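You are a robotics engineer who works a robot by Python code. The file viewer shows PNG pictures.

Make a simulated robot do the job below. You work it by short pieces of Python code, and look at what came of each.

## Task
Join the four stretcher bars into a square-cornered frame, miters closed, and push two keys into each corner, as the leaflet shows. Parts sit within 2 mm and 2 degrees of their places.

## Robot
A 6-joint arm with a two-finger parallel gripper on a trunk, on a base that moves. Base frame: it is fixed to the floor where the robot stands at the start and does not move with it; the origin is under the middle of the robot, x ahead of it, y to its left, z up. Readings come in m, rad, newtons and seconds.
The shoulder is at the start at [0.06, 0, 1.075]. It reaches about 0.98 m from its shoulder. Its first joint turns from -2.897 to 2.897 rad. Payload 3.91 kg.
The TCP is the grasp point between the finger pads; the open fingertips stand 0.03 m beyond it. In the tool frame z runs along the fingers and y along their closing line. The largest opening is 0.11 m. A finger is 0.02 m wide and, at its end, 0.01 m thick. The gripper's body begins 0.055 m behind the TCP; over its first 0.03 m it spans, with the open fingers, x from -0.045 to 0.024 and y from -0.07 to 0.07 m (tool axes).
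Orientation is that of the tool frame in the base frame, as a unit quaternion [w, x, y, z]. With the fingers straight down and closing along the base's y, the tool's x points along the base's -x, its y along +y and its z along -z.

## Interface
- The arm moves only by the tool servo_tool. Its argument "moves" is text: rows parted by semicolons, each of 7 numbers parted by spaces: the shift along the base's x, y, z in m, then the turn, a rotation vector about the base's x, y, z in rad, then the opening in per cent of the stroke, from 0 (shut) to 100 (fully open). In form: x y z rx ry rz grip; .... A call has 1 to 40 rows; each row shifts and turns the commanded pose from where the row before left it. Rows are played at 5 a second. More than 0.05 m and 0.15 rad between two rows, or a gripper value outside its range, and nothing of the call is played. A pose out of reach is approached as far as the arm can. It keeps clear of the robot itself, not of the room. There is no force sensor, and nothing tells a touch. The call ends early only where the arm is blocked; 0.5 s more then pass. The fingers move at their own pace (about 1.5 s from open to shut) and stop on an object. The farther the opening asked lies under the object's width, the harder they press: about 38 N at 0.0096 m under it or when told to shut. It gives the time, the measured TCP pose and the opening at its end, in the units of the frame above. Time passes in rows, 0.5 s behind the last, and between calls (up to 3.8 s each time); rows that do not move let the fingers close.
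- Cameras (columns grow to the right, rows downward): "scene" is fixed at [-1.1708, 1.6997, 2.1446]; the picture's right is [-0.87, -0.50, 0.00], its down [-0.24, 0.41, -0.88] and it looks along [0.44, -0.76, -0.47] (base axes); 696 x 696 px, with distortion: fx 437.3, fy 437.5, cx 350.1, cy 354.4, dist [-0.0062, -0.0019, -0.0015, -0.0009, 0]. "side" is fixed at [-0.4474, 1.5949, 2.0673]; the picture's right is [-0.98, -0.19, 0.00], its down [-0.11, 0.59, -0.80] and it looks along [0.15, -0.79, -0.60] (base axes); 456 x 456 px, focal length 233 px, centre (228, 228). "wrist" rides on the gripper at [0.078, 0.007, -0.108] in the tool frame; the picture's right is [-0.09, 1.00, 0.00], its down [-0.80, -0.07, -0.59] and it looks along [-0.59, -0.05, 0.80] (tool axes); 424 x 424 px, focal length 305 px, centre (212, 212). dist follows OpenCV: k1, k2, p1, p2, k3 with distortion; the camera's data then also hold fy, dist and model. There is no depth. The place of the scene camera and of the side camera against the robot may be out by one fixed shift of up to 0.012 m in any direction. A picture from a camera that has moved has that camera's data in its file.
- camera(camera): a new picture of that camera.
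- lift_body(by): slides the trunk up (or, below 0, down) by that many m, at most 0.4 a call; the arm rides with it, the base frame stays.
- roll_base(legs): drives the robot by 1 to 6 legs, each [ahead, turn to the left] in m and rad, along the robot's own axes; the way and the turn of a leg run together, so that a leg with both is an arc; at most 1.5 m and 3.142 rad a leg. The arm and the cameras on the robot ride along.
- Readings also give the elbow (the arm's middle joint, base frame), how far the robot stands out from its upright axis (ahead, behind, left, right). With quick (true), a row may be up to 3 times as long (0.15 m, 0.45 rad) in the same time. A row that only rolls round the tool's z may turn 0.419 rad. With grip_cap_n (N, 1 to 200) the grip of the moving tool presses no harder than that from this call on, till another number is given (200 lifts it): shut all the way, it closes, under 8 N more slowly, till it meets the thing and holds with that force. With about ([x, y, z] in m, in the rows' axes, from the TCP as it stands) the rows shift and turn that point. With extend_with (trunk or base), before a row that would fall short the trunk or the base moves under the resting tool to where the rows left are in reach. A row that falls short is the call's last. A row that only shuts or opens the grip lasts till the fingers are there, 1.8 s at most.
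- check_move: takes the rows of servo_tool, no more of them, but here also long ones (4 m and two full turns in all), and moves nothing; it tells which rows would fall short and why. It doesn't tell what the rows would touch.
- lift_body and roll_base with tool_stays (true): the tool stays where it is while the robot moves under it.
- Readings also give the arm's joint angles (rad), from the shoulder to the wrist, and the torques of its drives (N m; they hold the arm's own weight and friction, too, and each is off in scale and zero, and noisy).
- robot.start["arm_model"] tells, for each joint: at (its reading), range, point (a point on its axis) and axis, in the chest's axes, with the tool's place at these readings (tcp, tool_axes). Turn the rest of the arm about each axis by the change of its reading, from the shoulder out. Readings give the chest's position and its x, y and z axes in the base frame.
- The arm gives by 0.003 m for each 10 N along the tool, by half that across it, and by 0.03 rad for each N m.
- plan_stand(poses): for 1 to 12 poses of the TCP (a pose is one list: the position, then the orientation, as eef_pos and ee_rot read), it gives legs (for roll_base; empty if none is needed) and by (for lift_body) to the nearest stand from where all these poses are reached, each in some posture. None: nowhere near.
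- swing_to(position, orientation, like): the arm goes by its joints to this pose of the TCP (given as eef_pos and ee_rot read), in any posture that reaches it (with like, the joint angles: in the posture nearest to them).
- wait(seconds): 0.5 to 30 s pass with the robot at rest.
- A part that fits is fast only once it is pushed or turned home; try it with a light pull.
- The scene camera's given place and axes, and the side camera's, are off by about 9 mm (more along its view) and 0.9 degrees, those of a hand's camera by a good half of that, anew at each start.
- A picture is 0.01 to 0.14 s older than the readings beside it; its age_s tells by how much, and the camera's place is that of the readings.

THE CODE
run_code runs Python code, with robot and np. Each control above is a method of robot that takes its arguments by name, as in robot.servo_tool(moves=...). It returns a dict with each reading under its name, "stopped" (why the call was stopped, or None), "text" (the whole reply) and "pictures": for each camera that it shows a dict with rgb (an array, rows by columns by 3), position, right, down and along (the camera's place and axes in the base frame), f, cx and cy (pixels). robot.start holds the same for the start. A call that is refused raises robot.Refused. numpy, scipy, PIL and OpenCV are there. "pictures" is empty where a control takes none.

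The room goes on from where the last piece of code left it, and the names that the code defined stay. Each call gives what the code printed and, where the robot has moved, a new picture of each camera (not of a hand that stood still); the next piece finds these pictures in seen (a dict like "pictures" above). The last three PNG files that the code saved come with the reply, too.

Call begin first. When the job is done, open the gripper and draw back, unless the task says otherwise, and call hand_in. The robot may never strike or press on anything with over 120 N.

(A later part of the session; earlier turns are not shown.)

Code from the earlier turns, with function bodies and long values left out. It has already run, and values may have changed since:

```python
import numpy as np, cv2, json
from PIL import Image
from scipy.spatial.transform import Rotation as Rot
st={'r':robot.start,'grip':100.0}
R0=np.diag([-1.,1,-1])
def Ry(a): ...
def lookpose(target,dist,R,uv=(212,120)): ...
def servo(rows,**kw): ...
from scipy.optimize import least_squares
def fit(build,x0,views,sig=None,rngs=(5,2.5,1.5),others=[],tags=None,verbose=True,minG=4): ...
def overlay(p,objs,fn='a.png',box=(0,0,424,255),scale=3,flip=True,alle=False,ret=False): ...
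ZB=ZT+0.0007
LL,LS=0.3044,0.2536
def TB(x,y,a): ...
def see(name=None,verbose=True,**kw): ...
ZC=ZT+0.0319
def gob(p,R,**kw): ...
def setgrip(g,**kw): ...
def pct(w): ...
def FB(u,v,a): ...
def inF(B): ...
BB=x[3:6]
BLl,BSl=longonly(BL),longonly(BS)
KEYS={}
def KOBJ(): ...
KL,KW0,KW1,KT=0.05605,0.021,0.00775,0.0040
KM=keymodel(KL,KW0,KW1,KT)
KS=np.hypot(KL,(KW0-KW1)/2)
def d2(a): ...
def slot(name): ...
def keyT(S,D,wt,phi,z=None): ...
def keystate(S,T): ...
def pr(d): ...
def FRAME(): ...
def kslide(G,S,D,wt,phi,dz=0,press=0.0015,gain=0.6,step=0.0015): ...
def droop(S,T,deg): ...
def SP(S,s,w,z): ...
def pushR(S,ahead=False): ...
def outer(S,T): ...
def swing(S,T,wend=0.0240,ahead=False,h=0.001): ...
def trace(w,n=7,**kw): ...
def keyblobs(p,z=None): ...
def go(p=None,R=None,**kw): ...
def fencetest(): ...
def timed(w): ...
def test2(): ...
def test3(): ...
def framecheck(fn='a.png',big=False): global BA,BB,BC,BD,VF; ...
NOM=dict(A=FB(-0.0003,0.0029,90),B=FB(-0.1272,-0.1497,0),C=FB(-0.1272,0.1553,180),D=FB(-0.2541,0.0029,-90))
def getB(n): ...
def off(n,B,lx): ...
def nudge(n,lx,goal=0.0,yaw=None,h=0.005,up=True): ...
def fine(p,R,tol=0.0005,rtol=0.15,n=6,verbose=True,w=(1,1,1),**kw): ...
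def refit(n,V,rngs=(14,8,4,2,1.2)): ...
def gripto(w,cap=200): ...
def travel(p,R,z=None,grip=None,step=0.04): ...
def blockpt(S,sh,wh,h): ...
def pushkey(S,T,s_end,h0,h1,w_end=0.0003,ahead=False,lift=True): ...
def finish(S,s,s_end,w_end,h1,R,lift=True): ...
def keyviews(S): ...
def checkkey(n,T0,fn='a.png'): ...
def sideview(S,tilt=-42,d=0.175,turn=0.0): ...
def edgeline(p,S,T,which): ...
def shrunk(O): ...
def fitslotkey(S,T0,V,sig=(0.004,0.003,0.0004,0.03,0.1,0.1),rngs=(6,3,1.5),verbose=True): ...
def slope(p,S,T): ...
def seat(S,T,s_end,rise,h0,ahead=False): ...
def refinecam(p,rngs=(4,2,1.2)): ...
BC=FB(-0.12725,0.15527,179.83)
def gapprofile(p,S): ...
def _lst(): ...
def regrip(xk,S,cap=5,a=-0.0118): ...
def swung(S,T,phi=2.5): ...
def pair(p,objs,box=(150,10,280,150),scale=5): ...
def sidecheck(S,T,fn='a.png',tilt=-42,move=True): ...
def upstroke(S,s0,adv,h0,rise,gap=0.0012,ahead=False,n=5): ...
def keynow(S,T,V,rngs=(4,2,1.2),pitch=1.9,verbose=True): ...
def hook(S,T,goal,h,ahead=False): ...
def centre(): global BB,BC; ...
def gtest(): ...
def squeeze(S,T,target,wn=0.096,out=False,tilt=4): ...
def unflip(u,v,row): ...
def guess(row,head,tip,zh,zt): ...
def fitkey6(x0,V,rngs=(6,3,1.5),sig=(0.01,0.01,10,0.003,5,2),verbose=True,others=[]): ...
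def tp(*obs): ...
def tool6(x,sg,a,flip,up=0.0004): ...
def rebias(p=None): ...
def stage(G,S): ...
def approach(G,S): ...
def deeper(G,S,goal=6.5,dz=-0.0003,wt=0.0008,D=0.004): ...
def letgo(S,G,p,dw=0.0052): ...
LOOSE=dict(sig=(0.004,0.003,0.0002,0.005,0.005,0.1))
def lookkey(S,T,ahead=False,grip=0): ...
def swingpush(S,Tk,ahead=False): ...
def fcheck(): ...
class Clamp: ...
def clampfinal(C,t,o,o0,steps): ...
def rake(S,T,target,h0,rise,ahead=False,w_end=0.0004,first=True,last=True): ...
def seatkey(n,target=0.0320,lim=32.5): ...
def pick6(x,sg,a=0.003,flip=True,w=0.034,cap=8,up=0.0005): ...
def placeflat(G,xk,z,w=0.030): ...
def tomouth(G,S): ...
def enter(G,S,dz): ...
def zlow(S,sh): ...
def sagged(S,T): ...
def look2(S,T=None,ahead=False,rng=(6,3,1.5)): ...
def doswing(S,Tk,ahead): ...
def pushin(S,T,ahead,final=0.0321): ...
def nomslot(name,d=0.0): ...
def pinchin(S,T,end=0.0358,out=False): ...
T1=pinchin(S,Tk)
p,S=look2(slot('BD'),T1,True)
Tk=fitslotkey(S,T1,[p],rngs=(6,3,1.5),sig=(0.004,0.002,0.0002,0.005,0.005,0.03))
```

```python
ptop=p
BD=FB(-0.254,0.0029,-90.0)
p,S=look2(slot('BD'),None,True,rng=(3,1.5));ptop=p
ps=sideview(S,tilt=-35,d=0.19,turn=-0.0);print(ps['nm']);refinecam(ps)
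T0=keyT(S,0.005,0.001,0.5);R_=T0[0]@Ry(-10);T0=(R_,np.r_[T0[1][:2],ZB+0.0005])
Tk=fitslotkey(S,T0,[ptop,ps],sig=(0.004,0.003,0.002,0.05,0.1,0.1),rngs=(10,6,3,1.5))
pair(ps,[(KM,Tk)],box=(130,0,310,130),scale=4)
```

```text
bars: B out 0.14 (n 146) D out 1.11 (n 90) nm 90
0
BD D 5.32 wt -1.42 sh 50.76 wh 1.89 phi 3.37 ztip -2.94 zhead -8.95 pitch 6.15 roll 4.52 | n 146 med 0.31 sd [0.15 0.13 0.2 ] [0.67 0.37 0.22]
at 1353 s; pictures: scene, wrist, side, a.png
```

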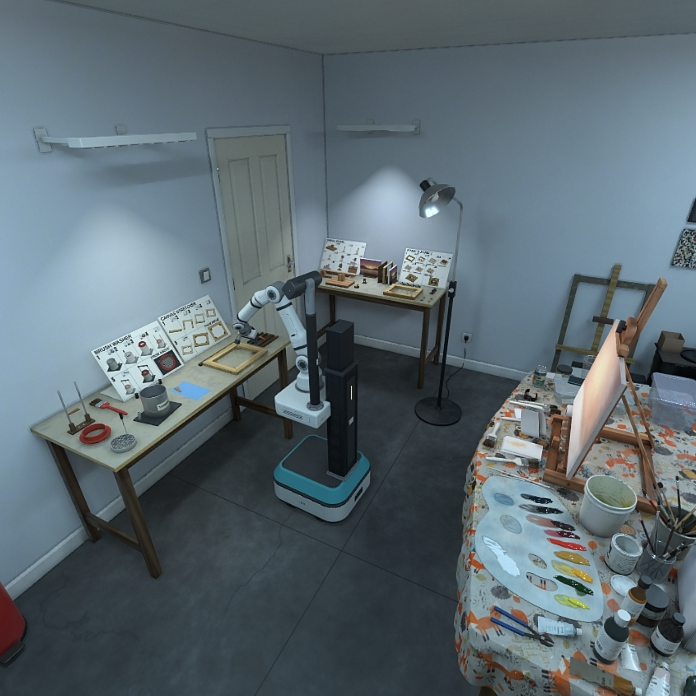

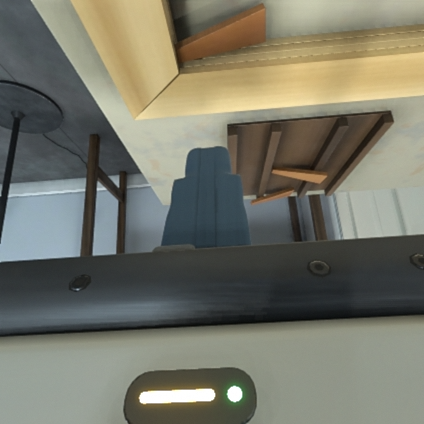

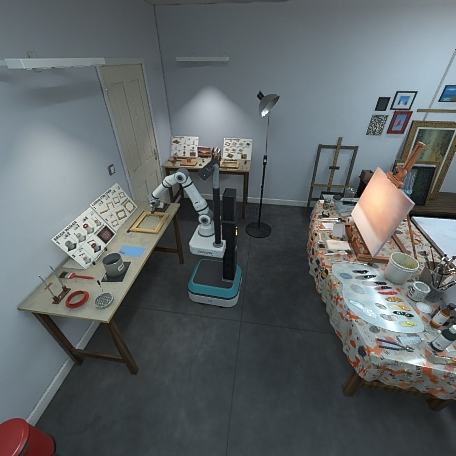

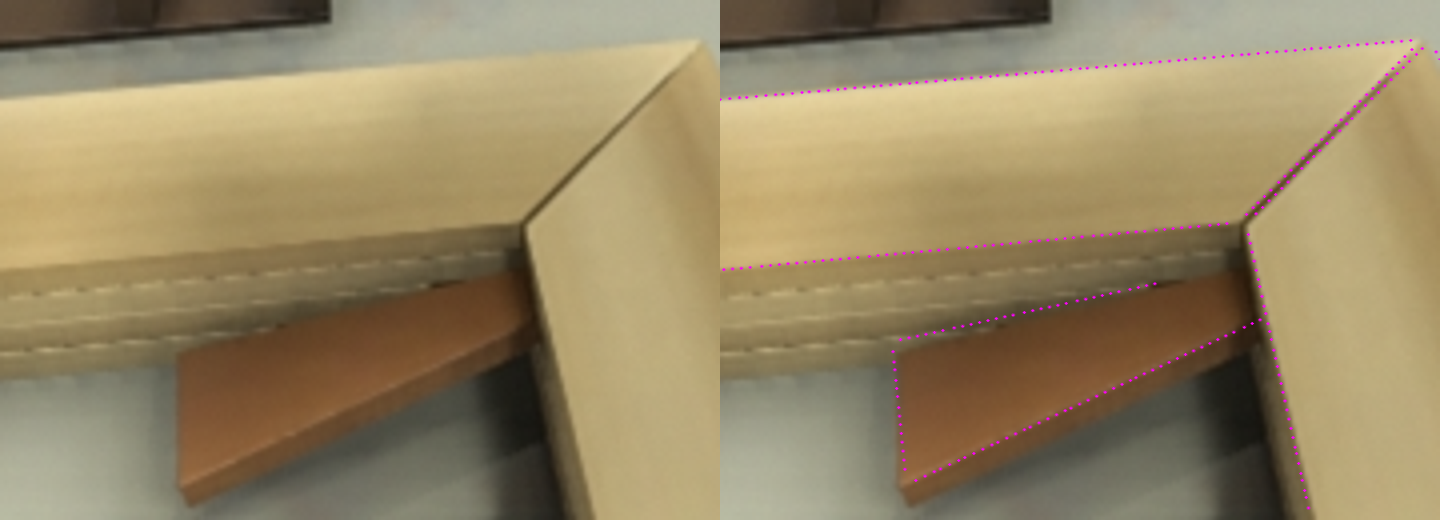

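```python
def lean(S,sh,wh,phi,zl=0.0):
    "key with its underside on the mouth's edge and the head's inner lower corner at (sh,wh,zl)"
    T=keyT(S,0.01,0,phi);fl=S['h']-0.00248;a=np.arctan((fl-zl)/sh)
    Q=Rot.from_rotvec(np.cross([0,0,1],S['es'])*a).as_matrix();R=Q@T[0]
    P=SP(S,sh,wh,ZB+zl)-R@[0,S['sg']*KW0/2,0]
    return R,P
def fitlean(S,x0,V,zl=0.0,free=False,rngs=(8,4,2,1.2)):
    FR=FRAME();i='ABCD'.index(S['name'][0]);FR[i]=shrunk([FR[i]])[0]
    x=fit(lambda x:[(KM,lean(S,*x))],[*x0,zl],V,sig=[0.004,0.003,3,0.003 if free else 0.00005],rngs=rngs,verbose=False,others=FR+[(KM,T) for n,T in KEYS.items() if n!=S['name']])
    T=lean(S,*x);print(S['name'],pr(keystate(S,T)),'zl %.2f | n %d med %.2f'%(x[3]*1000,len(fit.e),np.median(np.abs(fit.e))));return T
Tk=fitlean(S,[0.050,0.001,1],[ptop]);Tk=fitlean(S,[0.050,0.001,1],[ps]);Tk=fitlean(S,[0.050,0.001,1],[ptop,ps],free=True)
a=overlay(ps,[(KM,Tk)]+FRAME(),box=(130,0,310,130),scale=4,ret=True);b=overlay(ptop,[(KM,Tk)]+FRAME(),box=(140,0,290,130),scale=4,ret=True)
Image.fromarray(np.hstack([np.array(a),np.array(b)])).save('a.png')
```

```text
BD D 4.74 wt -1.08 sh 50.65 wh 2.04 phi 3.22 ztip 0.57 zhead -9.60 pitch 10.45 roll -1.82 zl 0.00 | n 60 med 0.37
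BD D 5.27 wt 2.49 sh 50.19 wh 2.49 phi -0.01 ztip 0.64 zhead -9.71 pitch 10.63 roll -1.25 zl -0.00 | n 74 med 0.09
BD D 4.84 wt 1.96 sh 50.34 wh 1.62 phi -0.35 ztip 0.70 zhead -11.00 pitch 12.04 roll -1.34 zl -1.30 | n 159 med 0.21
at 1353 s; pictures: a.png
```

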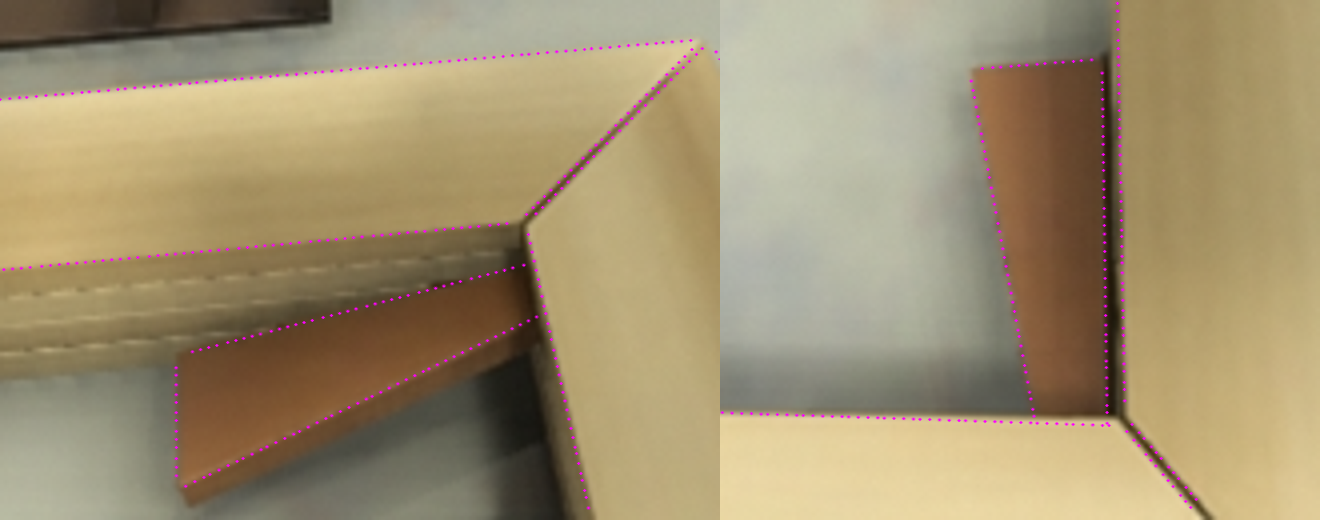

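```python
travel([0.56,-0.05,0.93],R0,z=0.93)
KEYS['BD']=Tk;framecheck(big=True);del KEYS['BD'];centre()
print('  '.join('%s %s'%(n,[round(off(n,getB(n),lx),2) for lx in (-Lh,0,Lh)]) for n,Lh in (('B',LS/2),('C',LS/2),('D',LL/2))))
S=slot('BD');Tk=fitlean(S,[0.049,0.002,0],[ptop,VF[0]]);Tk=fitlean(S,[0.049,0.002,0],[ptop,VF[0],ps])
im=Image.open('a.png');im.resize((im.width*2//3,im.height*2//3),Image.LANCZOS).save('a.png')
```

```text
A [-0.45  2.9  89.93] B [-127.34 -149.74    0.08] C [-127.34  155.08  179.84] D [-255.51    2.94  -89.39] size 255.06 304.82
B [0.22, 0.04, -0.14]  C [-0.57, -0.22, 0.13]  D [3.04, 1.41, -0.23]
BD D 6.13 wt 1.90 sh 49.29 wh 1.59 phi -0.33 ztip 0.82 zhead -9.71 pitch 10.83 roll -1.21 zl -0.00 | n 138 med 0.10
BD D 6.13 wt 1.91 sh 49.29 wh 1.57 phi -0.35 ztip 0.82 zhead -9.71 pitch 10.83 roll -1.21 zl 0.00 | n 209 med 0.15
at 1364 s; pictures: scene, wrist, side, a.png
```

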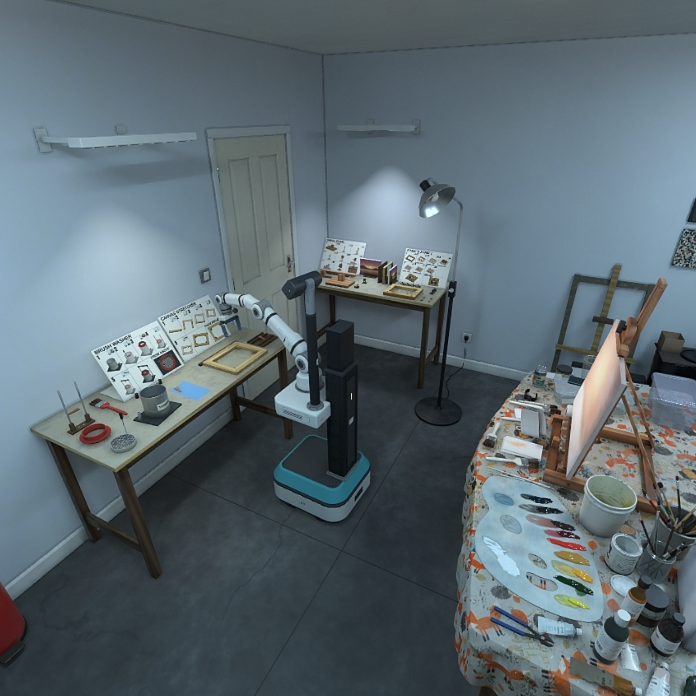

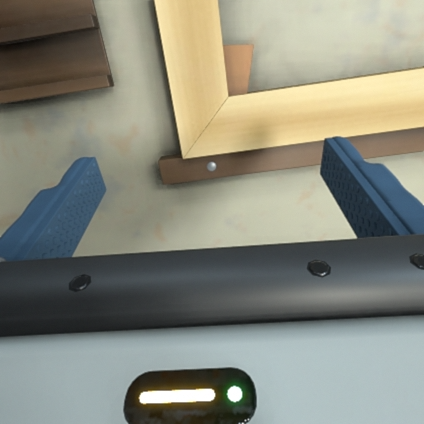

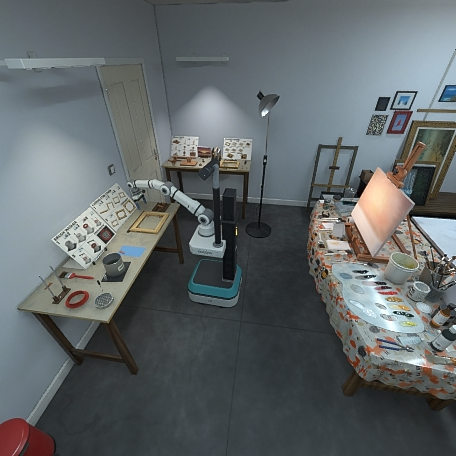

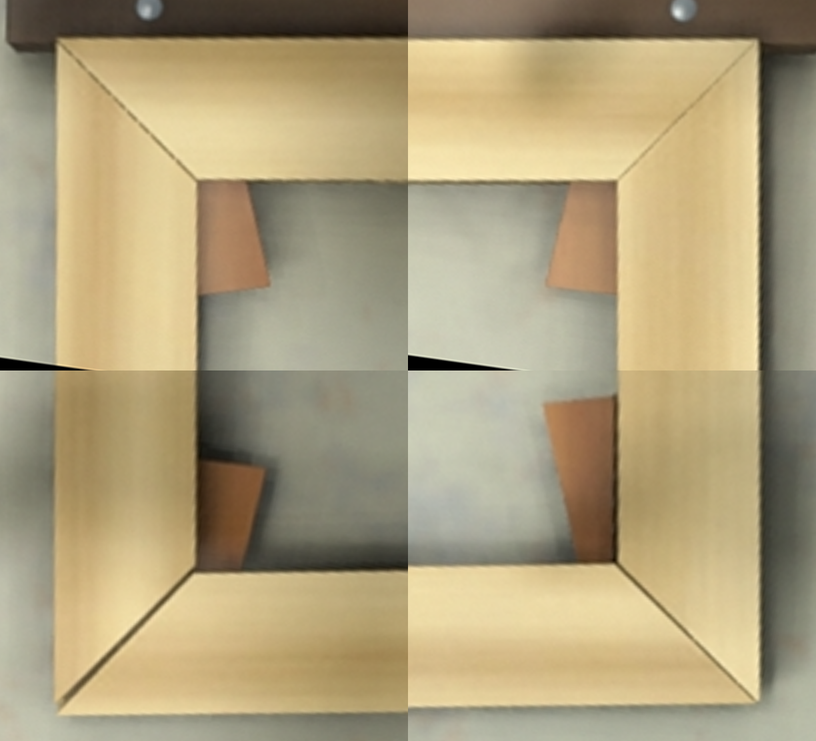

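```python
def padrake(S,path,side,tilt=4,out=False,o=0.11,lift=True):
    "path: (head, tip height) of the rear pad; the first point is the start, clear of the head"
    C=Clamp(S,out=out,tilt=tilt)
    def T_(sh,h,sd):
        f=lambda x:(C.state(x,C.R,o)[:3]-[sh,sd,h])*1000
        return least_squares(f,SP(S,0,0.01,ZC),x_scale=0.001).x
    sds=np.linspace(side[0],side[1],len(path));pts=[T_(a,h,sd) for (a,h),sd in zip(path,sds)]
    t=pts[0]+0.002*C.ax+[0,0,0.0008]
    travel(t+[0,0,0.04],C.R,z=ZC+0.045,grip=pct(o),step=0.03);rebias()
    fine(t+[0,0,0.022],C.R,tol=0.001,rtol=0.4,n=3,verbose=False)
    fine(t,C.R,tol=0.0007,rtol=0.4,n=3,step=0.006,verbose=False)
    gob(pts[0],C.R,hold=1);p=see(verbose=False)
    if p['nm']<8: refinecam(p)
    v=C.tell(p,'start');st['ps']=p
    cur=T_(*(v[[0,2,1]]/1000));rows=[]
    for q in pts[1:]: rows.append([*(q-cur),0,0,0,st['grip']]);cur=q
    servo(rows);p=see(verbose=False);v=C.tell(p,'end');st['pq']=p
    go(st['cp']+0.004*C.ax,step=0.002,quiet=True);go(st['cp']+[0,0,0.035],step=0.012,quiet=True,hold=1)
    return see(verbose=False),v
path=np.array([(52,0.6),(50.5,0.5),(49.8,0.8),(49.4,2.1),(49.0,3.3),(47.7,5.2),(45.6,6.8),(43.2,7.7)])/1000
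p,v=padrake(S,path,(0.0042,0.0034))
Tk=fitlean(S,[0.0435,0.0005,0],[p],zl=0.006,free=True)
Image.fromarray(np.hstack([np.array(overlay(q,[(KM,Tk)]+FRAME(),box=(40,60,390,255),scale=2,ret=True)) for q in (st['pq'],p)])).save('a.png')
```

```text
start open 110.0 head 52.05 side 4.27 h 0.83 gap 19.14 n 14 [ 0.2  -6.8   0.02]
  end open 110.0 head 43.19 side 3.38 h 6.37 gap 27.88 n 16 [ 0.12 -6.76 -0.01]
BD D 13.17 wt -0.25 sh 43.03 wh 4.79 phi 5.12 ztip -0.78 zhead 0.39 pitch -1.20 roll 0.25 zl 10.34 | n 65 med 0.11
at 1374 s; pictures: scene, wrist, side, a.png
```

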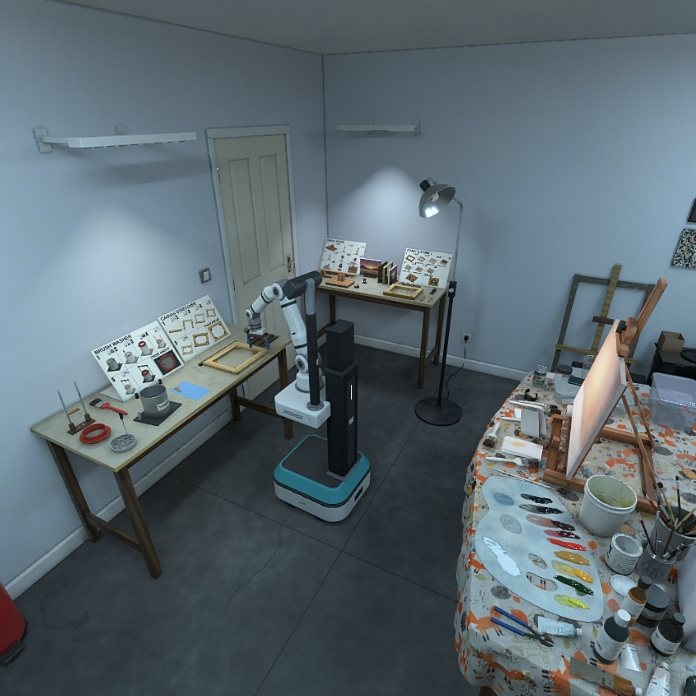

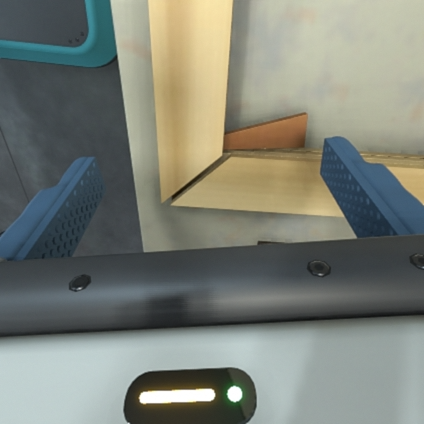

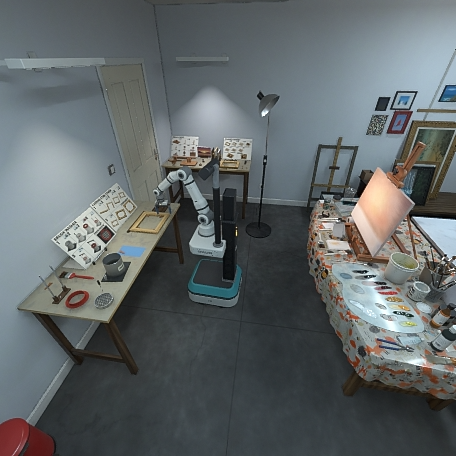

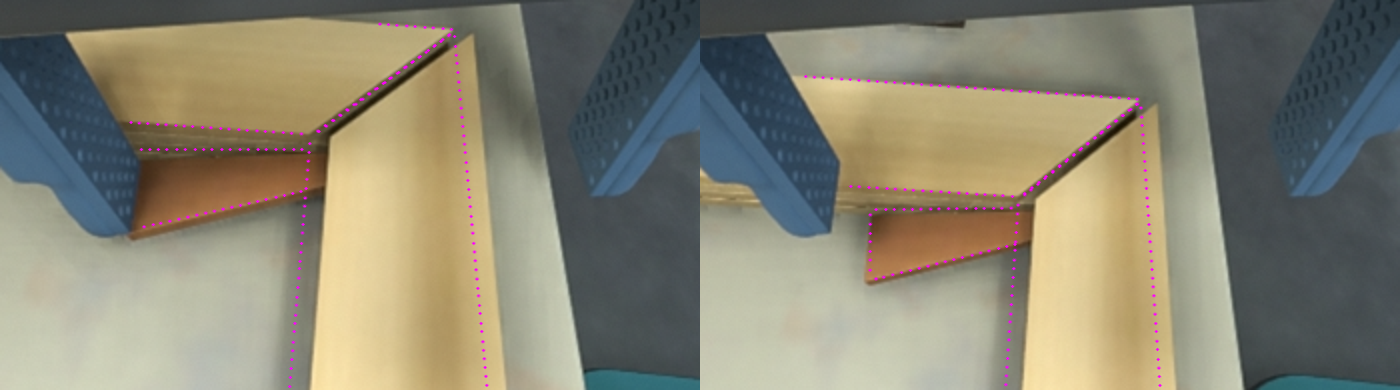

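```python
pq0=st['pq'];pl=p
BD=FB(-0.2575,0.0029,-90.4)
travel([0.56,-0.05,0.93],R0,z=0.93)
KEYS['BD']=Tk;framecheck(big=True);del KEYS['BD'];centre()
print('  '.join('%s %s'%(n,[round(off(n,getB(n),lx),2) for lx in (-Lh,0,Lh)]) for n,Lh in (('B',LS/2),('C',LS/2),('D',LL/2))))
S=slot('BD');Tk=fitlean(S,[0.048,0.001,0],[pl,VF[0]],zl=0.003,free=True)
ks=keystate(S,Tk)
FRs=FRAME()
x=fit(lambda x:[(KM,lean(S,*x))],[ks['sh']/1000,ks['wh']/1000,ks['phi'],0.004],[pq0],sig=[0.001,0.0002,0.3,0.004],rngs=(5,3,1.5),others=FRs)
im=Image.open('a.png');im=im.resize((im.width//2,im.height//2),Image.LANCZOS)
b=overlay(pq0,[(KM,lean(S,*x))]+FRs,box=(220,110,350,210),scale=5.56,ret=True,alle=True)
Image.fromarray(np.hstack([np.array(im)[:556],np.array(b)[:556]])).save('a.png')
```

```text
A [-0.41  2.9  89.91] B [-127.99 -149.87    0.02] C [-127.98  155.05  179.86] D [-258.25    2.94  -90.48] size 257.84 304.92
B [0.21, 0.17, 0.13]  C [-0.56, -0.25, 0.06]  D [2.88, 4.15, 5.42]
BD D 7.44 wt 1.44 sh 48.73 wh 0.23 phi -1.23 ztip 0.27 zhead -4.99 pitch 5.39 roll -0.52 zl 4.82 | n 121 med 0.27
fit [ 0.04619  0.00017 -0.95831 -0.00167] n 73 med|e| 0.13 sd [0.00046 0.00016 0.20634 0.00044]
at 1384 s; pictures: scene, wrist, side, a.png
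```

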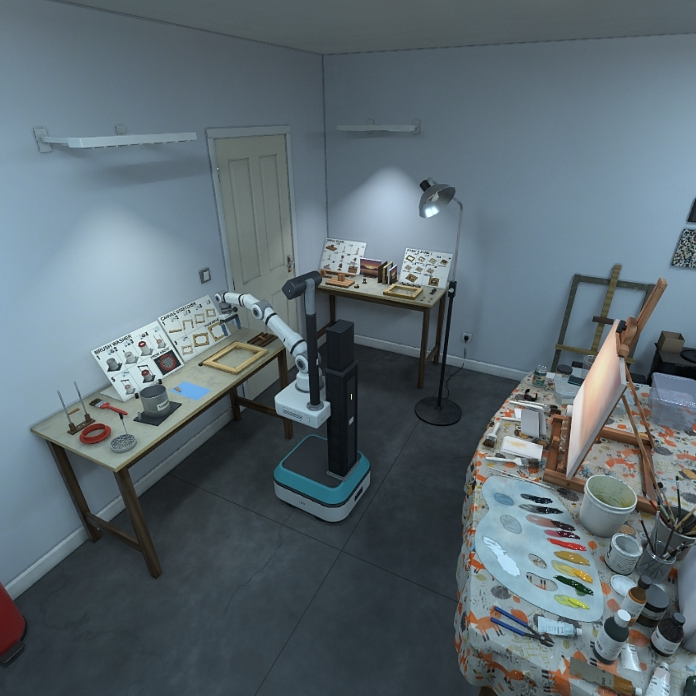

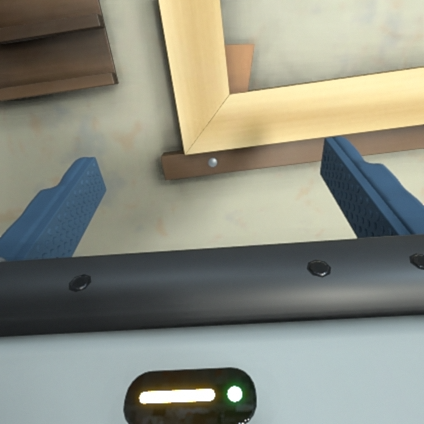

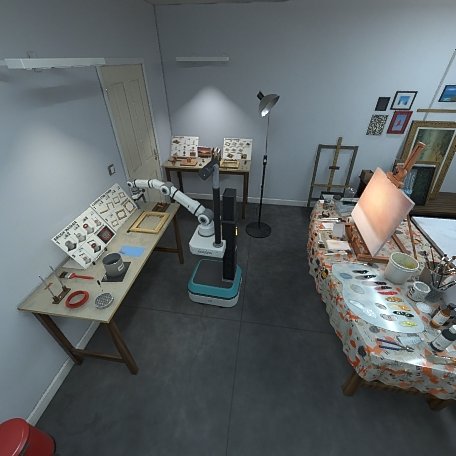

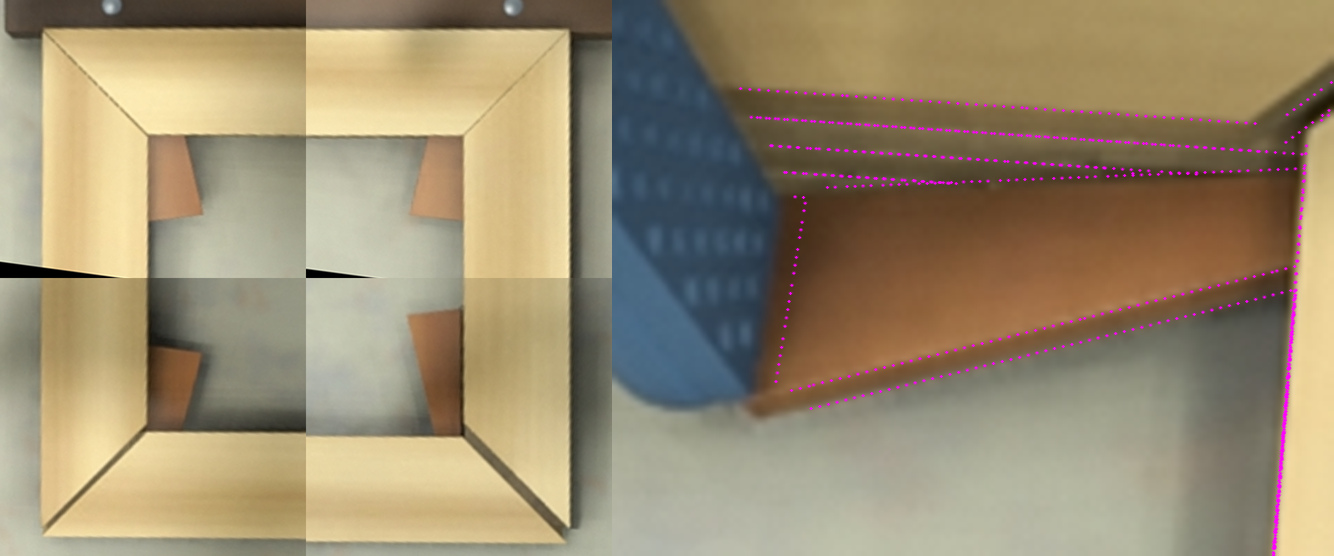

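```python
Tk=fitlean(S,[0.049,0.001,0],[pl,VF[0]],zl=0.0)
Sn=nomslot('BD');print(pr(keystate(Sn,Tk)))
def cl(tilt): return Clamp(Sn,tilt=tilt)
C=cl(5.0);t,o=C.solve(0.0398,0.0009,0.0002,0.0036);print(o,C.state(t,C.R,0.089)*1000)
st['tight']=False
travel(t+[0,0,0.04],C.R,z=ZC+0.045,grip=pct(0.099),step=0.03);rebias()
fine(t+[0,0,0.022],C.R,tol=0.001,rtol=0.4,n=3,verbose=False)
p=fine(t+[0,0,0.0006],C.R,tol=0.0005,rtol=0.3,n=4,step=0.006,verbose=False);C.tell(p,'start')
setgrip(pct(o),grip_cap_n=2.5);setgrip(pct(o));p=see(verbose=False);C.tell(p,'squeeze');PP=[p]
def tiltby(C,deg):
    "turn about the front pad's tip so that the rear pad rises"
    R=st['cR'];piv=st['cp']+R@[0,-C.sig*st['r']['opening']/2,0.026]
    Q=Rot.from_rotvec(np.cross([0,0,1],C.ax)*np.radians(-deg)).as_matrix()
    go(piv+Q@(st['cp']-piv),Q@R,quiet=True,hold=1);p=see(verbose=False);C.tell(p,'tilt');return p
PP.append(tiltby(C,1.1))
Image.fromarray(np.hstack([np.array(overlay(q,[],box=(200,110,350,210),scale=4.5,ret=True)) for q in PP])).save('a.png')
```

```text
BD D 5.68 wt 1.63 sh 49.76 wh 1.85 phi 0.22 ztip 0.73 zhead -9.70 pitch 10.73 roll -1.30 zl -0.01 | n 136 med 0.15
D 10.78 wt 1.63 sh 44.66 wh 1.85 phi 0.22 ztip 0.73 zhead -9.70 pitch 10.73 roll -1.30
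0.07866769939949127 [45.022   4.2087  0.4497  5.35  ]
  start open 98.6 head 49.61 side 4.75 h 0.94 gap 10.33 n 14 [ 0.18 -6.28  0.04]
  squeeze open 80.2 head 40.48 side 3.37 h 1.22 gap 1.00 n 16 [-0.06 -6.79  0.07]
  tilt open 79.1 head 39.99 side 3.83 h 2.91 gap 0.48 n 16 [-0.48 -6.72  0.04]
at 1397 s; pictures: scene, wrist, side, a.png
```

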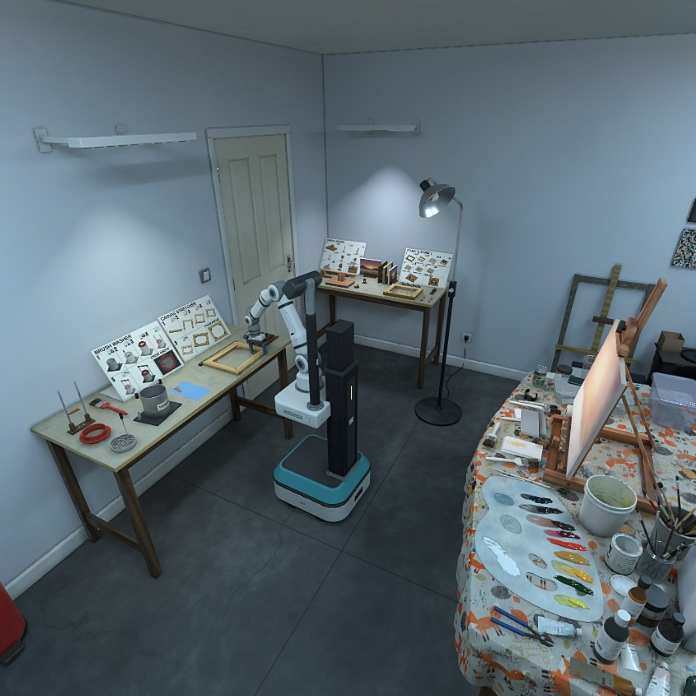

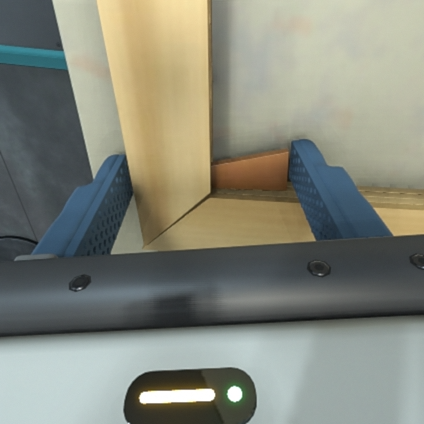

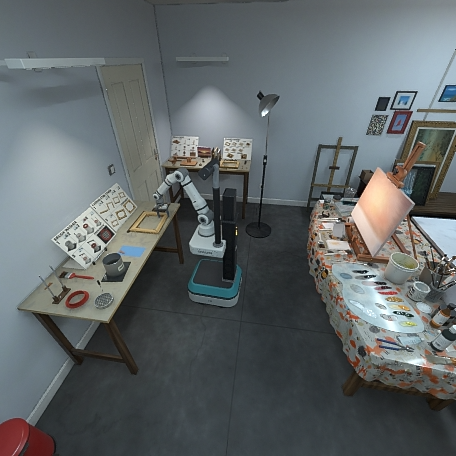

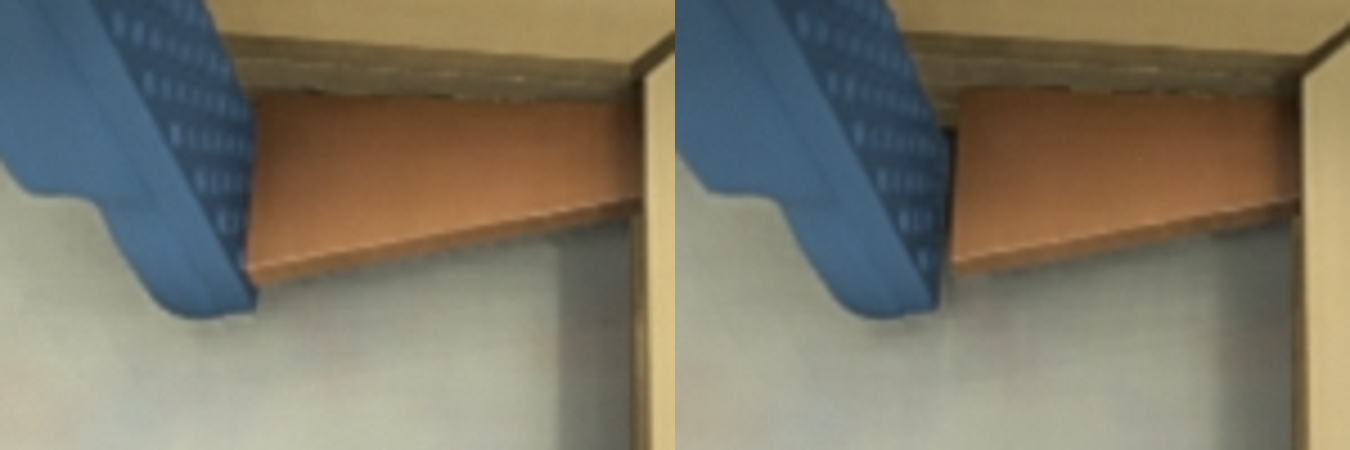

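```python
setgrip(pct(0.089),grip_cap_n=200);go(st['cp']+[0,0,0.04],step=0.012,quiet=True,hold=1)
BD=FB(-0.2556,0.0029,-89.6);KEYS['BD']=sagged(Sn,keyT(Sn,KS-0.0375,0.0003,0.3))
travel([0.56,-0.05,0.93],R0,z=0.93)
fcheck()
```

```text
A [-0.42  2.9  89.92] B [-129.36 -150.55    0.46] C [-129.31  155.42  179.69] D [-258.42    3.04  -87.66] size 258.0 305.97
B [1.87, 0.85, -0.17]  C [-0.57, 0.12, 0.81]  D [10.53, 4.32, -1.88]
BA D 24.97 wt 0.13 sh 31.44 wh 0.24 phi 0.11 ztip 0.39 zhead -1.50 pitch 1.93 roll -0.01 | n 48 med 0.19 sd [0.12 0.21 0.2 ] [0.29 0.29 0.41]
CA D 24.53 wt -0.28 sh 31.88 wh -0.21 phi 0.07 ztip 0.39 zhead -1.48 pitch 1.92 roll -0.00 | n 50 med 0.09 sd [0.12 0.16 0.2 ] [0.29 0.28 0.34]
CD D 19.32 wt 0.07 sh 37.09 wh 0.75 phi 0.69 ztip 0.36 zhead -1.52 pitch 1.93 roll 0.00 | n 48 med 0.15 sd [0.15 0.2  0.2 ] [0.29 0.28 0.37]
BD D 19.00 wt 0.25 sh 37.41 wh 0.24 phi -0.01 ztip 0.31 zhead -1.55 pitch 1.90 roll 0.00 | n 32 med 0.06 sd [0.18 0.19 0.2 ] [0.29 0.29 0.38]
at 1409 s; pictures: scene, wrist, side, a.png
```

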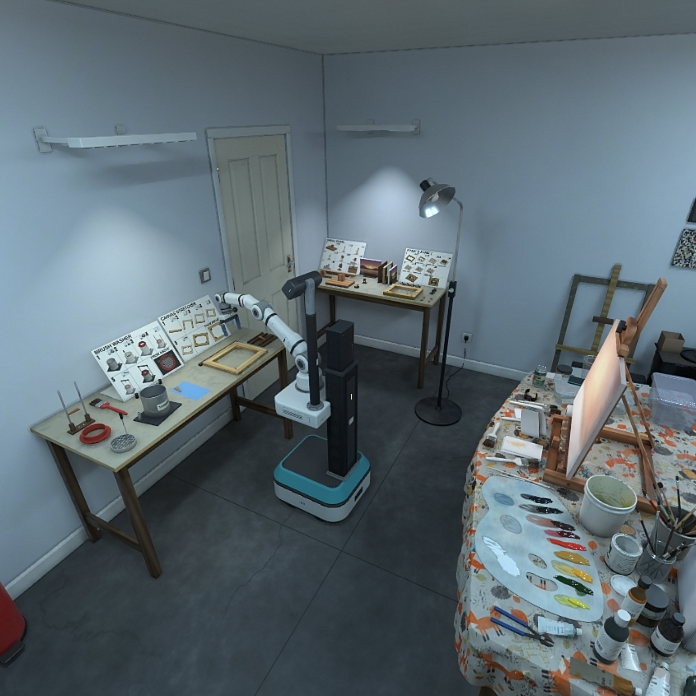

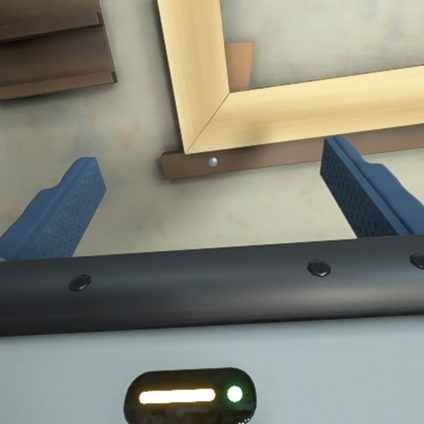

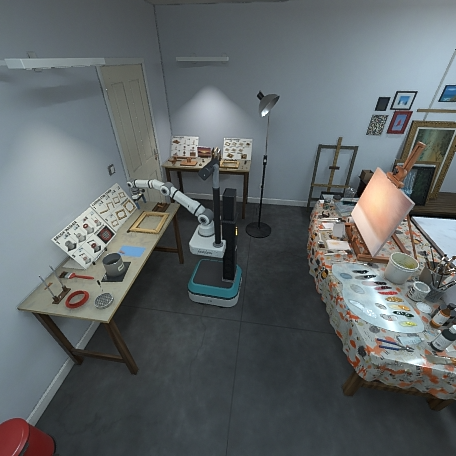

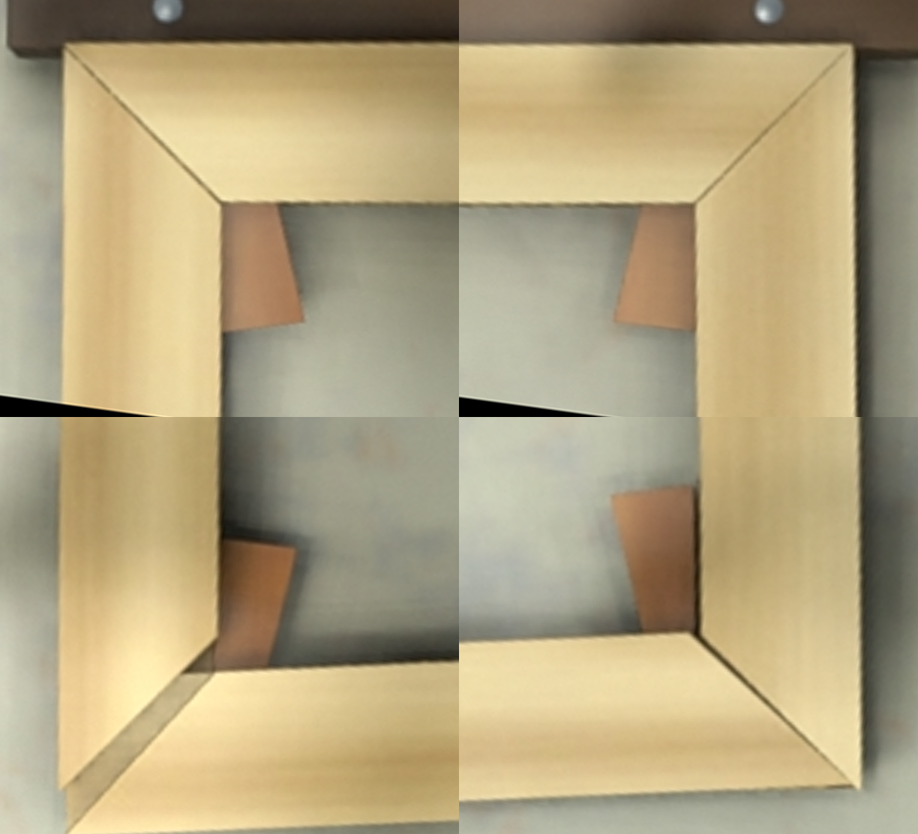

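```python
framecheck(big=True);centre();print(inF(BD))
st['tight']=False
nudge('D',-0.085,goal=0.1)
BB[:2]=FB(-0.127,inF(BB)[1]/1000,0)[:2];BC[:2]=FB(-0.127,inF(BC)[1]/1000,0)[:2]
nudge('B',-0.085,goal=-0.1)
KEYS['CD']=keyT(slot('CD'),KS-0.035,0,0)
fcheck()
```

```text
A [-0.46  2.91 89.92] B [-129.42 -150.59    0.4 ] C [-129.42  155.4   179.66] D [-258.44    3.04  -87.65] size 257.98 305.99
[-258.44    3.04  -87.65]
nudge D steps 6 finger -0.07 out at lx -0.37, ends -0.15 -1.14
nudge B steps 3 finger -0.33 out at lx -0.47, ends -0.61 0.26
A [-0.42  2.9  89.89] B [-127.03 -149.46   -0.15] C [-126.98  155.81  179.51] D [-253.51    3.18  -89.92] size 253.09 305.27
B [-0.57, -0.24, 0.09]  C [-0.57, 0.51, 1.59]  D [-0.38, -0.59, -0.79]
BA D 24.93 wt 0.37 sh 31.48 wh 0.36 phi -0.01 ztip 0.40 zhead -1.48 pitch 1.92 roll -0.01 | n 48 med 0.13 sd [0.14 0.21 0.2 ] [0.29 0.29 0.39]
CA D 24.68 wt -0.22 sh 31.73 wh -0.21 phi 0.01 ztip 0.43 zhead -1.40 pitch 1.87 roll -0.01 | n 49 med 0.13 sd [0.13 0.18 0.2 ] [0.29 0.29 0.36]
CD D 23.27 wt 0.31 sh 33.14 wh 0.93 phi 0.63 ztip 0.42 zhead -1.42 pitch 1.88 roll 0.02 | n 42 med 0.11 sd [0.18 0.2  0.2 ] [0.29 0.28 0.41]
BD D 19.11 wt 0.05 sh 37.30 wh 0.03 phi -0.02 ztip 0.29 zhead -1.60 pitch 1.94 roll 0.01 | n 47 med 0.15 sd [0.16 0.18 0.2 ] [0.29 0.28 0.36]
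at 1448 s; pictures: scene, wrist, side, a.png
```

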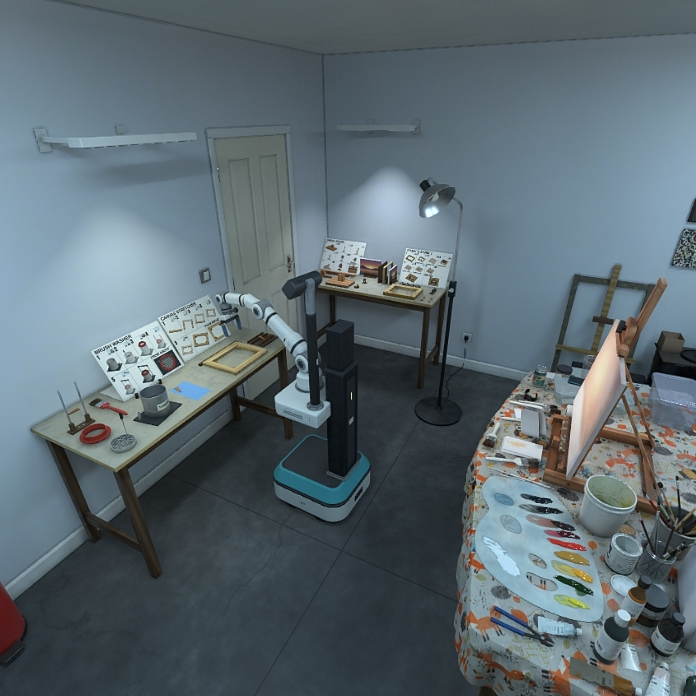

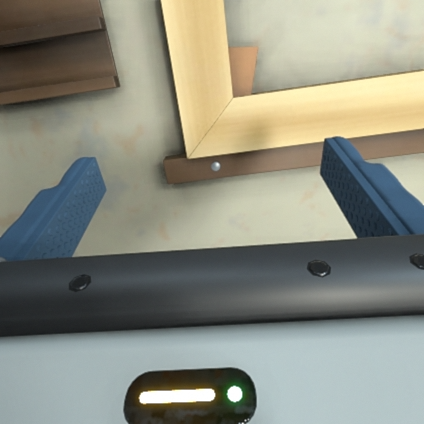

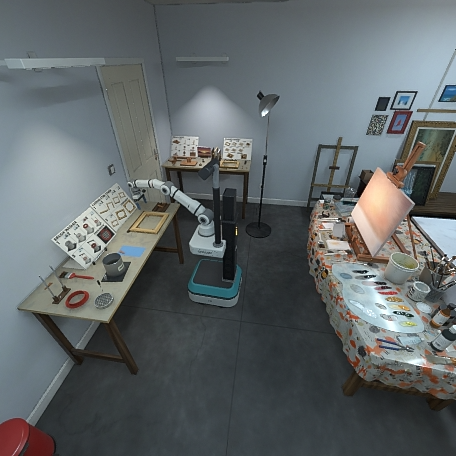

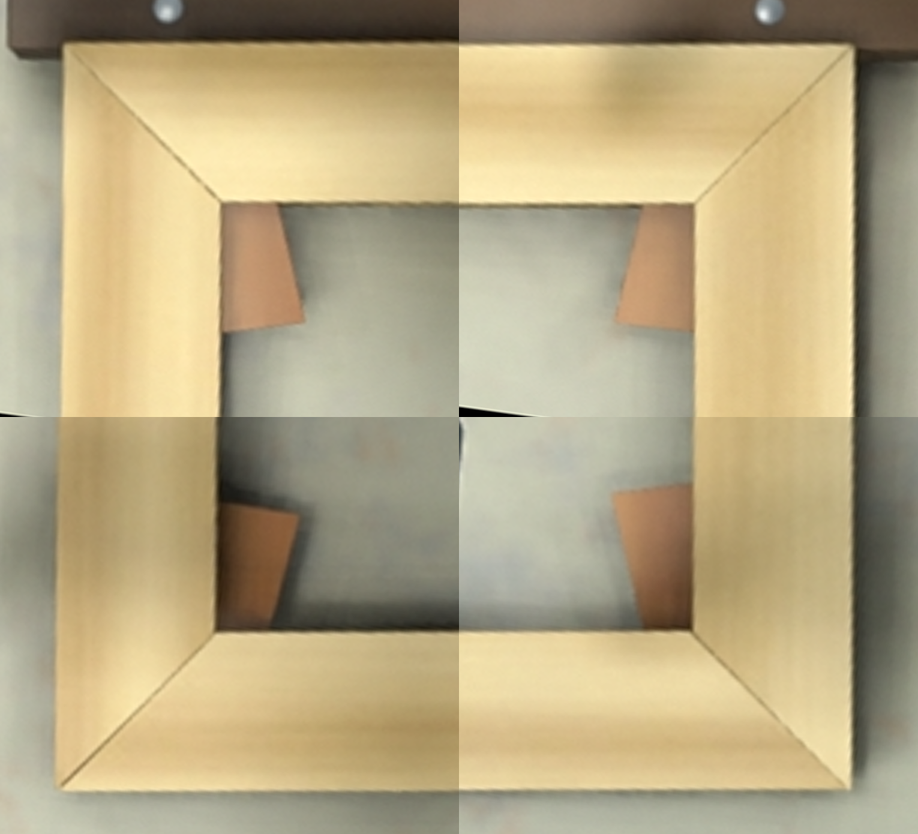

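```python
def zlow(S,sh):
    D=KS-sh;play=0.00088+0.00004*(2*(sh-0.0236)/max(D+0.001,0.002)+1)
    return max(0.0,S['h']-0.00248-sh*play/max(D+0.0006,0.002))
st['tight']=False
nudge('C',0.095,goal=0.05)
fcheck()
S=slot('BD');Tk=KEYS.pop('BD');st['tight']=False
end=rake(S,Tk,0.0338,0.0045,0.0025,True)
p,S=look2(S,sagged(S,keyT(S,KS-end,0,0)),True,rng=(3,1.5));Tk=keynow(S,keyT(S,KS-end,0,0),[p],rngs=(6,3,1.5));KEYS['BD']=Tk
pair(p,[],box=(140,0,290,160),scale=3)
```

```text
nudge C steps 5 finger -0.14 out at lx -0.60, ends 0.80 -0.80
A [-0.45  2.9  89.91] B [-126.98 -149.72   -0.03] C [-126.94  154.77  180.11] D [-254.22    3.21  -89.93] size 253.77 304.49
B [-0.05, 0.02, 0.09]  C [-0.29, -0.53, -0.77]  D [0.3, 0.12, -0.05]
BA D 24.94 wt 0.39 sh 31.47 wh 0.35 phi -0.04 ztip 0.39 zhead -1.49 pitch 1.93 roll -0.02 | n 48 med 0.15 sd [0.11 0.21 0.2 ] [0.29 0.29 0.39]
CA D 24.51 wt -0.23 sh 31.90 wh -0.27 phi -0.04 ztip 0.38 zhead -1.51 pitch 1.93 roll 0.00 | n 49 med 0.16 sd [0.14 0.17 0.2 ] [0.29 0.29 0.37]
CD D 23.14 wt 0.53 sh 33.27 wh 0.73 phi 0.20 ztip 0.38 zhead -1.51 pitch 1.93 roll -0.01 | n 41 med 0.16 sd [0.16 0.22 0.2 ] [0.29 0.29 0.43]
BD D 18.86 wt 0.31 sh 37.55 wh 0.08 phi -0.24 ztip 0.30 zhead -1.60 pitch 1.94 roll 0.02 | n 49 med 0.16 sd [0.16 0.19 0.2 ] [0.29 0.29 0.37]
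  stroke from 38.86 h 4.18 to 34.14 h 7.05 w -0.17 n 40 [ 0.23 -6.89 -0.01]
  bars: B out -0.02 (n 145) D out 1.36 (n 90) nm 92
BD D 21.32 wt -0.11 sh 35.09 wh -0.37 phi -0.27 ztip 0.35 zhead -1.49 pitch 1.87 roll 0.00 | n 66 med 0.12 sd [0.13 0.12 0.19] [0.29 0.28 0.26]
at 1479 s; pictures: scene, wrist, side, a.png
```

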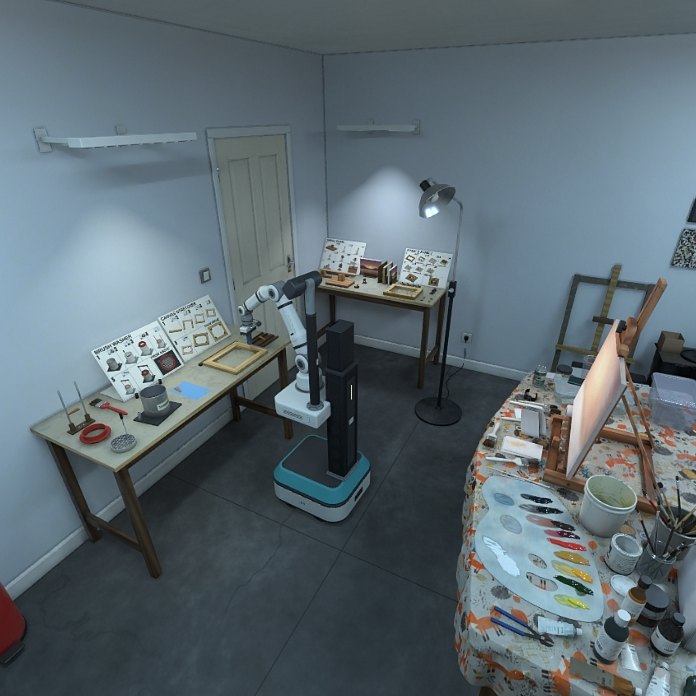

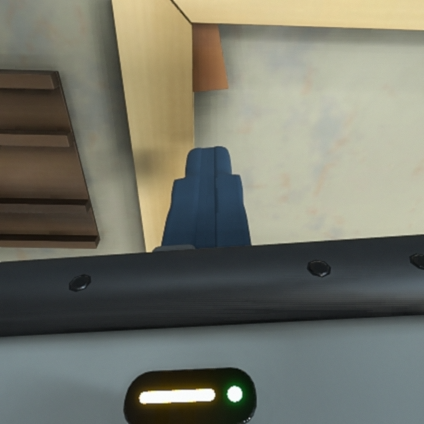

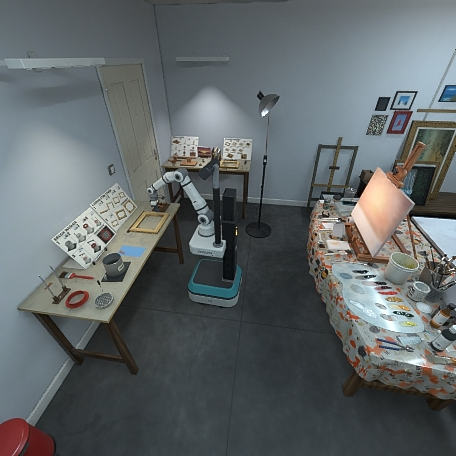

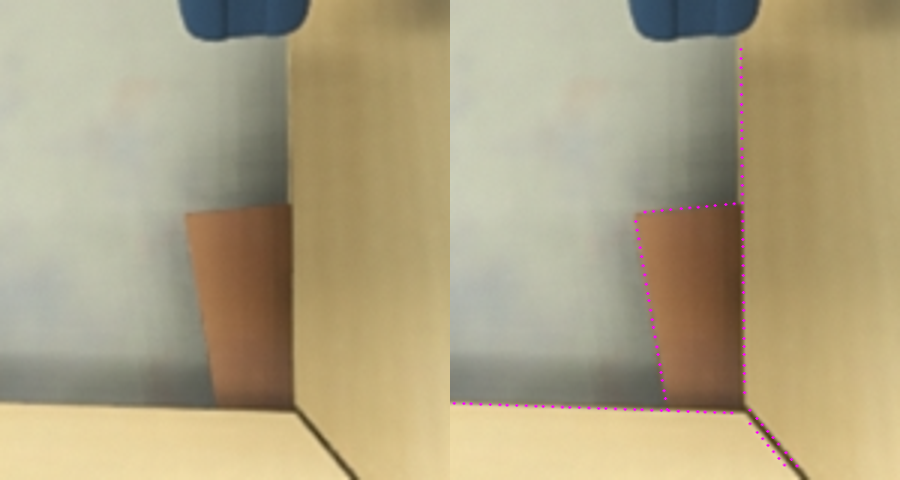

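```python
Tk=KEYS.pop('BD')
end=rake(S,Tk,0.0321,0.005,0.0018,True,w_end=0.0009)
p,S=look2(S,sagged(S,keyT(S,KS-end,0,0)),True,rng=(3,1.5));Tk=keynow(S,keyT(S,KS-end,0,0),[p],rngs=(6,3,1.5));KEYS['BD']=Tk
nudge('D',0.07,goal=-0.1)
KEYS['BD']=keyT(slot('BD'),KS-0.033,0,0)
fcheck()
```

```text
stroke from 37.00 h 4.76 to 32.50 h 8.40 w 1.20 n 38 [ 0.18 -7.36  0.07]
  bars: B out -0.12 (n 147) D out 1.95 (n 92) nm 91
BD D 23.49 wt -0.60 sh 32.92 wh -0.12 phi 0.49 ztip 0.42 zhead -1.38 pitch 1.84 roll -0.01 | n 63 med 0.11 sd [0.15 0.14 0.2 ] [0.29 0.28 0.3 ]
nudge D steps 2 finger 0.10 out at lx 0.16, ends 0.35 0.08
A [-0.38  2.9  89.95] B [-127.34 -149.74    0.01] C [-127.34  154.76  180.05] D [-254.3     3.24  -89.9 ] size 253.92 304.5
B [0.06, 0.04, 0.02]  C [-0.43, -0.54, -0.65]  D [0.46, 0.2, -0.06]
BA D 25.01 wt 0.29 sh 31.40 wh 0.34 phi 0.05 ztip 0.41 zhead -1.47 pitch 1.92 roll -0.01 | n 47 med 0.12 sd [0.13 0.21 0.2 ] [0.29 0.29 0.4 ]
CA D 24.60 wt -0.31 sh 31.81 wh -0.27 phi 0.04 ztip 0.39 zhead -1.49 pitch 1.93 roll -0.00 | n 49 med 0.16 sd [0.14 0.17 0.2 ] [0.29 0.29 0.36]
CD D 23.26 wt 0.48 sh 33.15 wh 0.67 phi 0.20 ztip 0.37 zhead -1.52 pitch 1.93 roll -0.02 | n 41 med 0.15 sd [0.15 0.22 0.2 ] [0.29 0.29 0.43]
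BD D 23.33 wt 0.10 sh 33.08 wh 0.19 phi 0.09 ztip 0.38 zhead -1.48 pitch 1.90 roll 0.00 | n 43 med 0.12 sd [0.16 0.2  0.2 ] [0.29 0.29 0.42]
at 1505 s; pictures: scene, wrist, side, a.png
```

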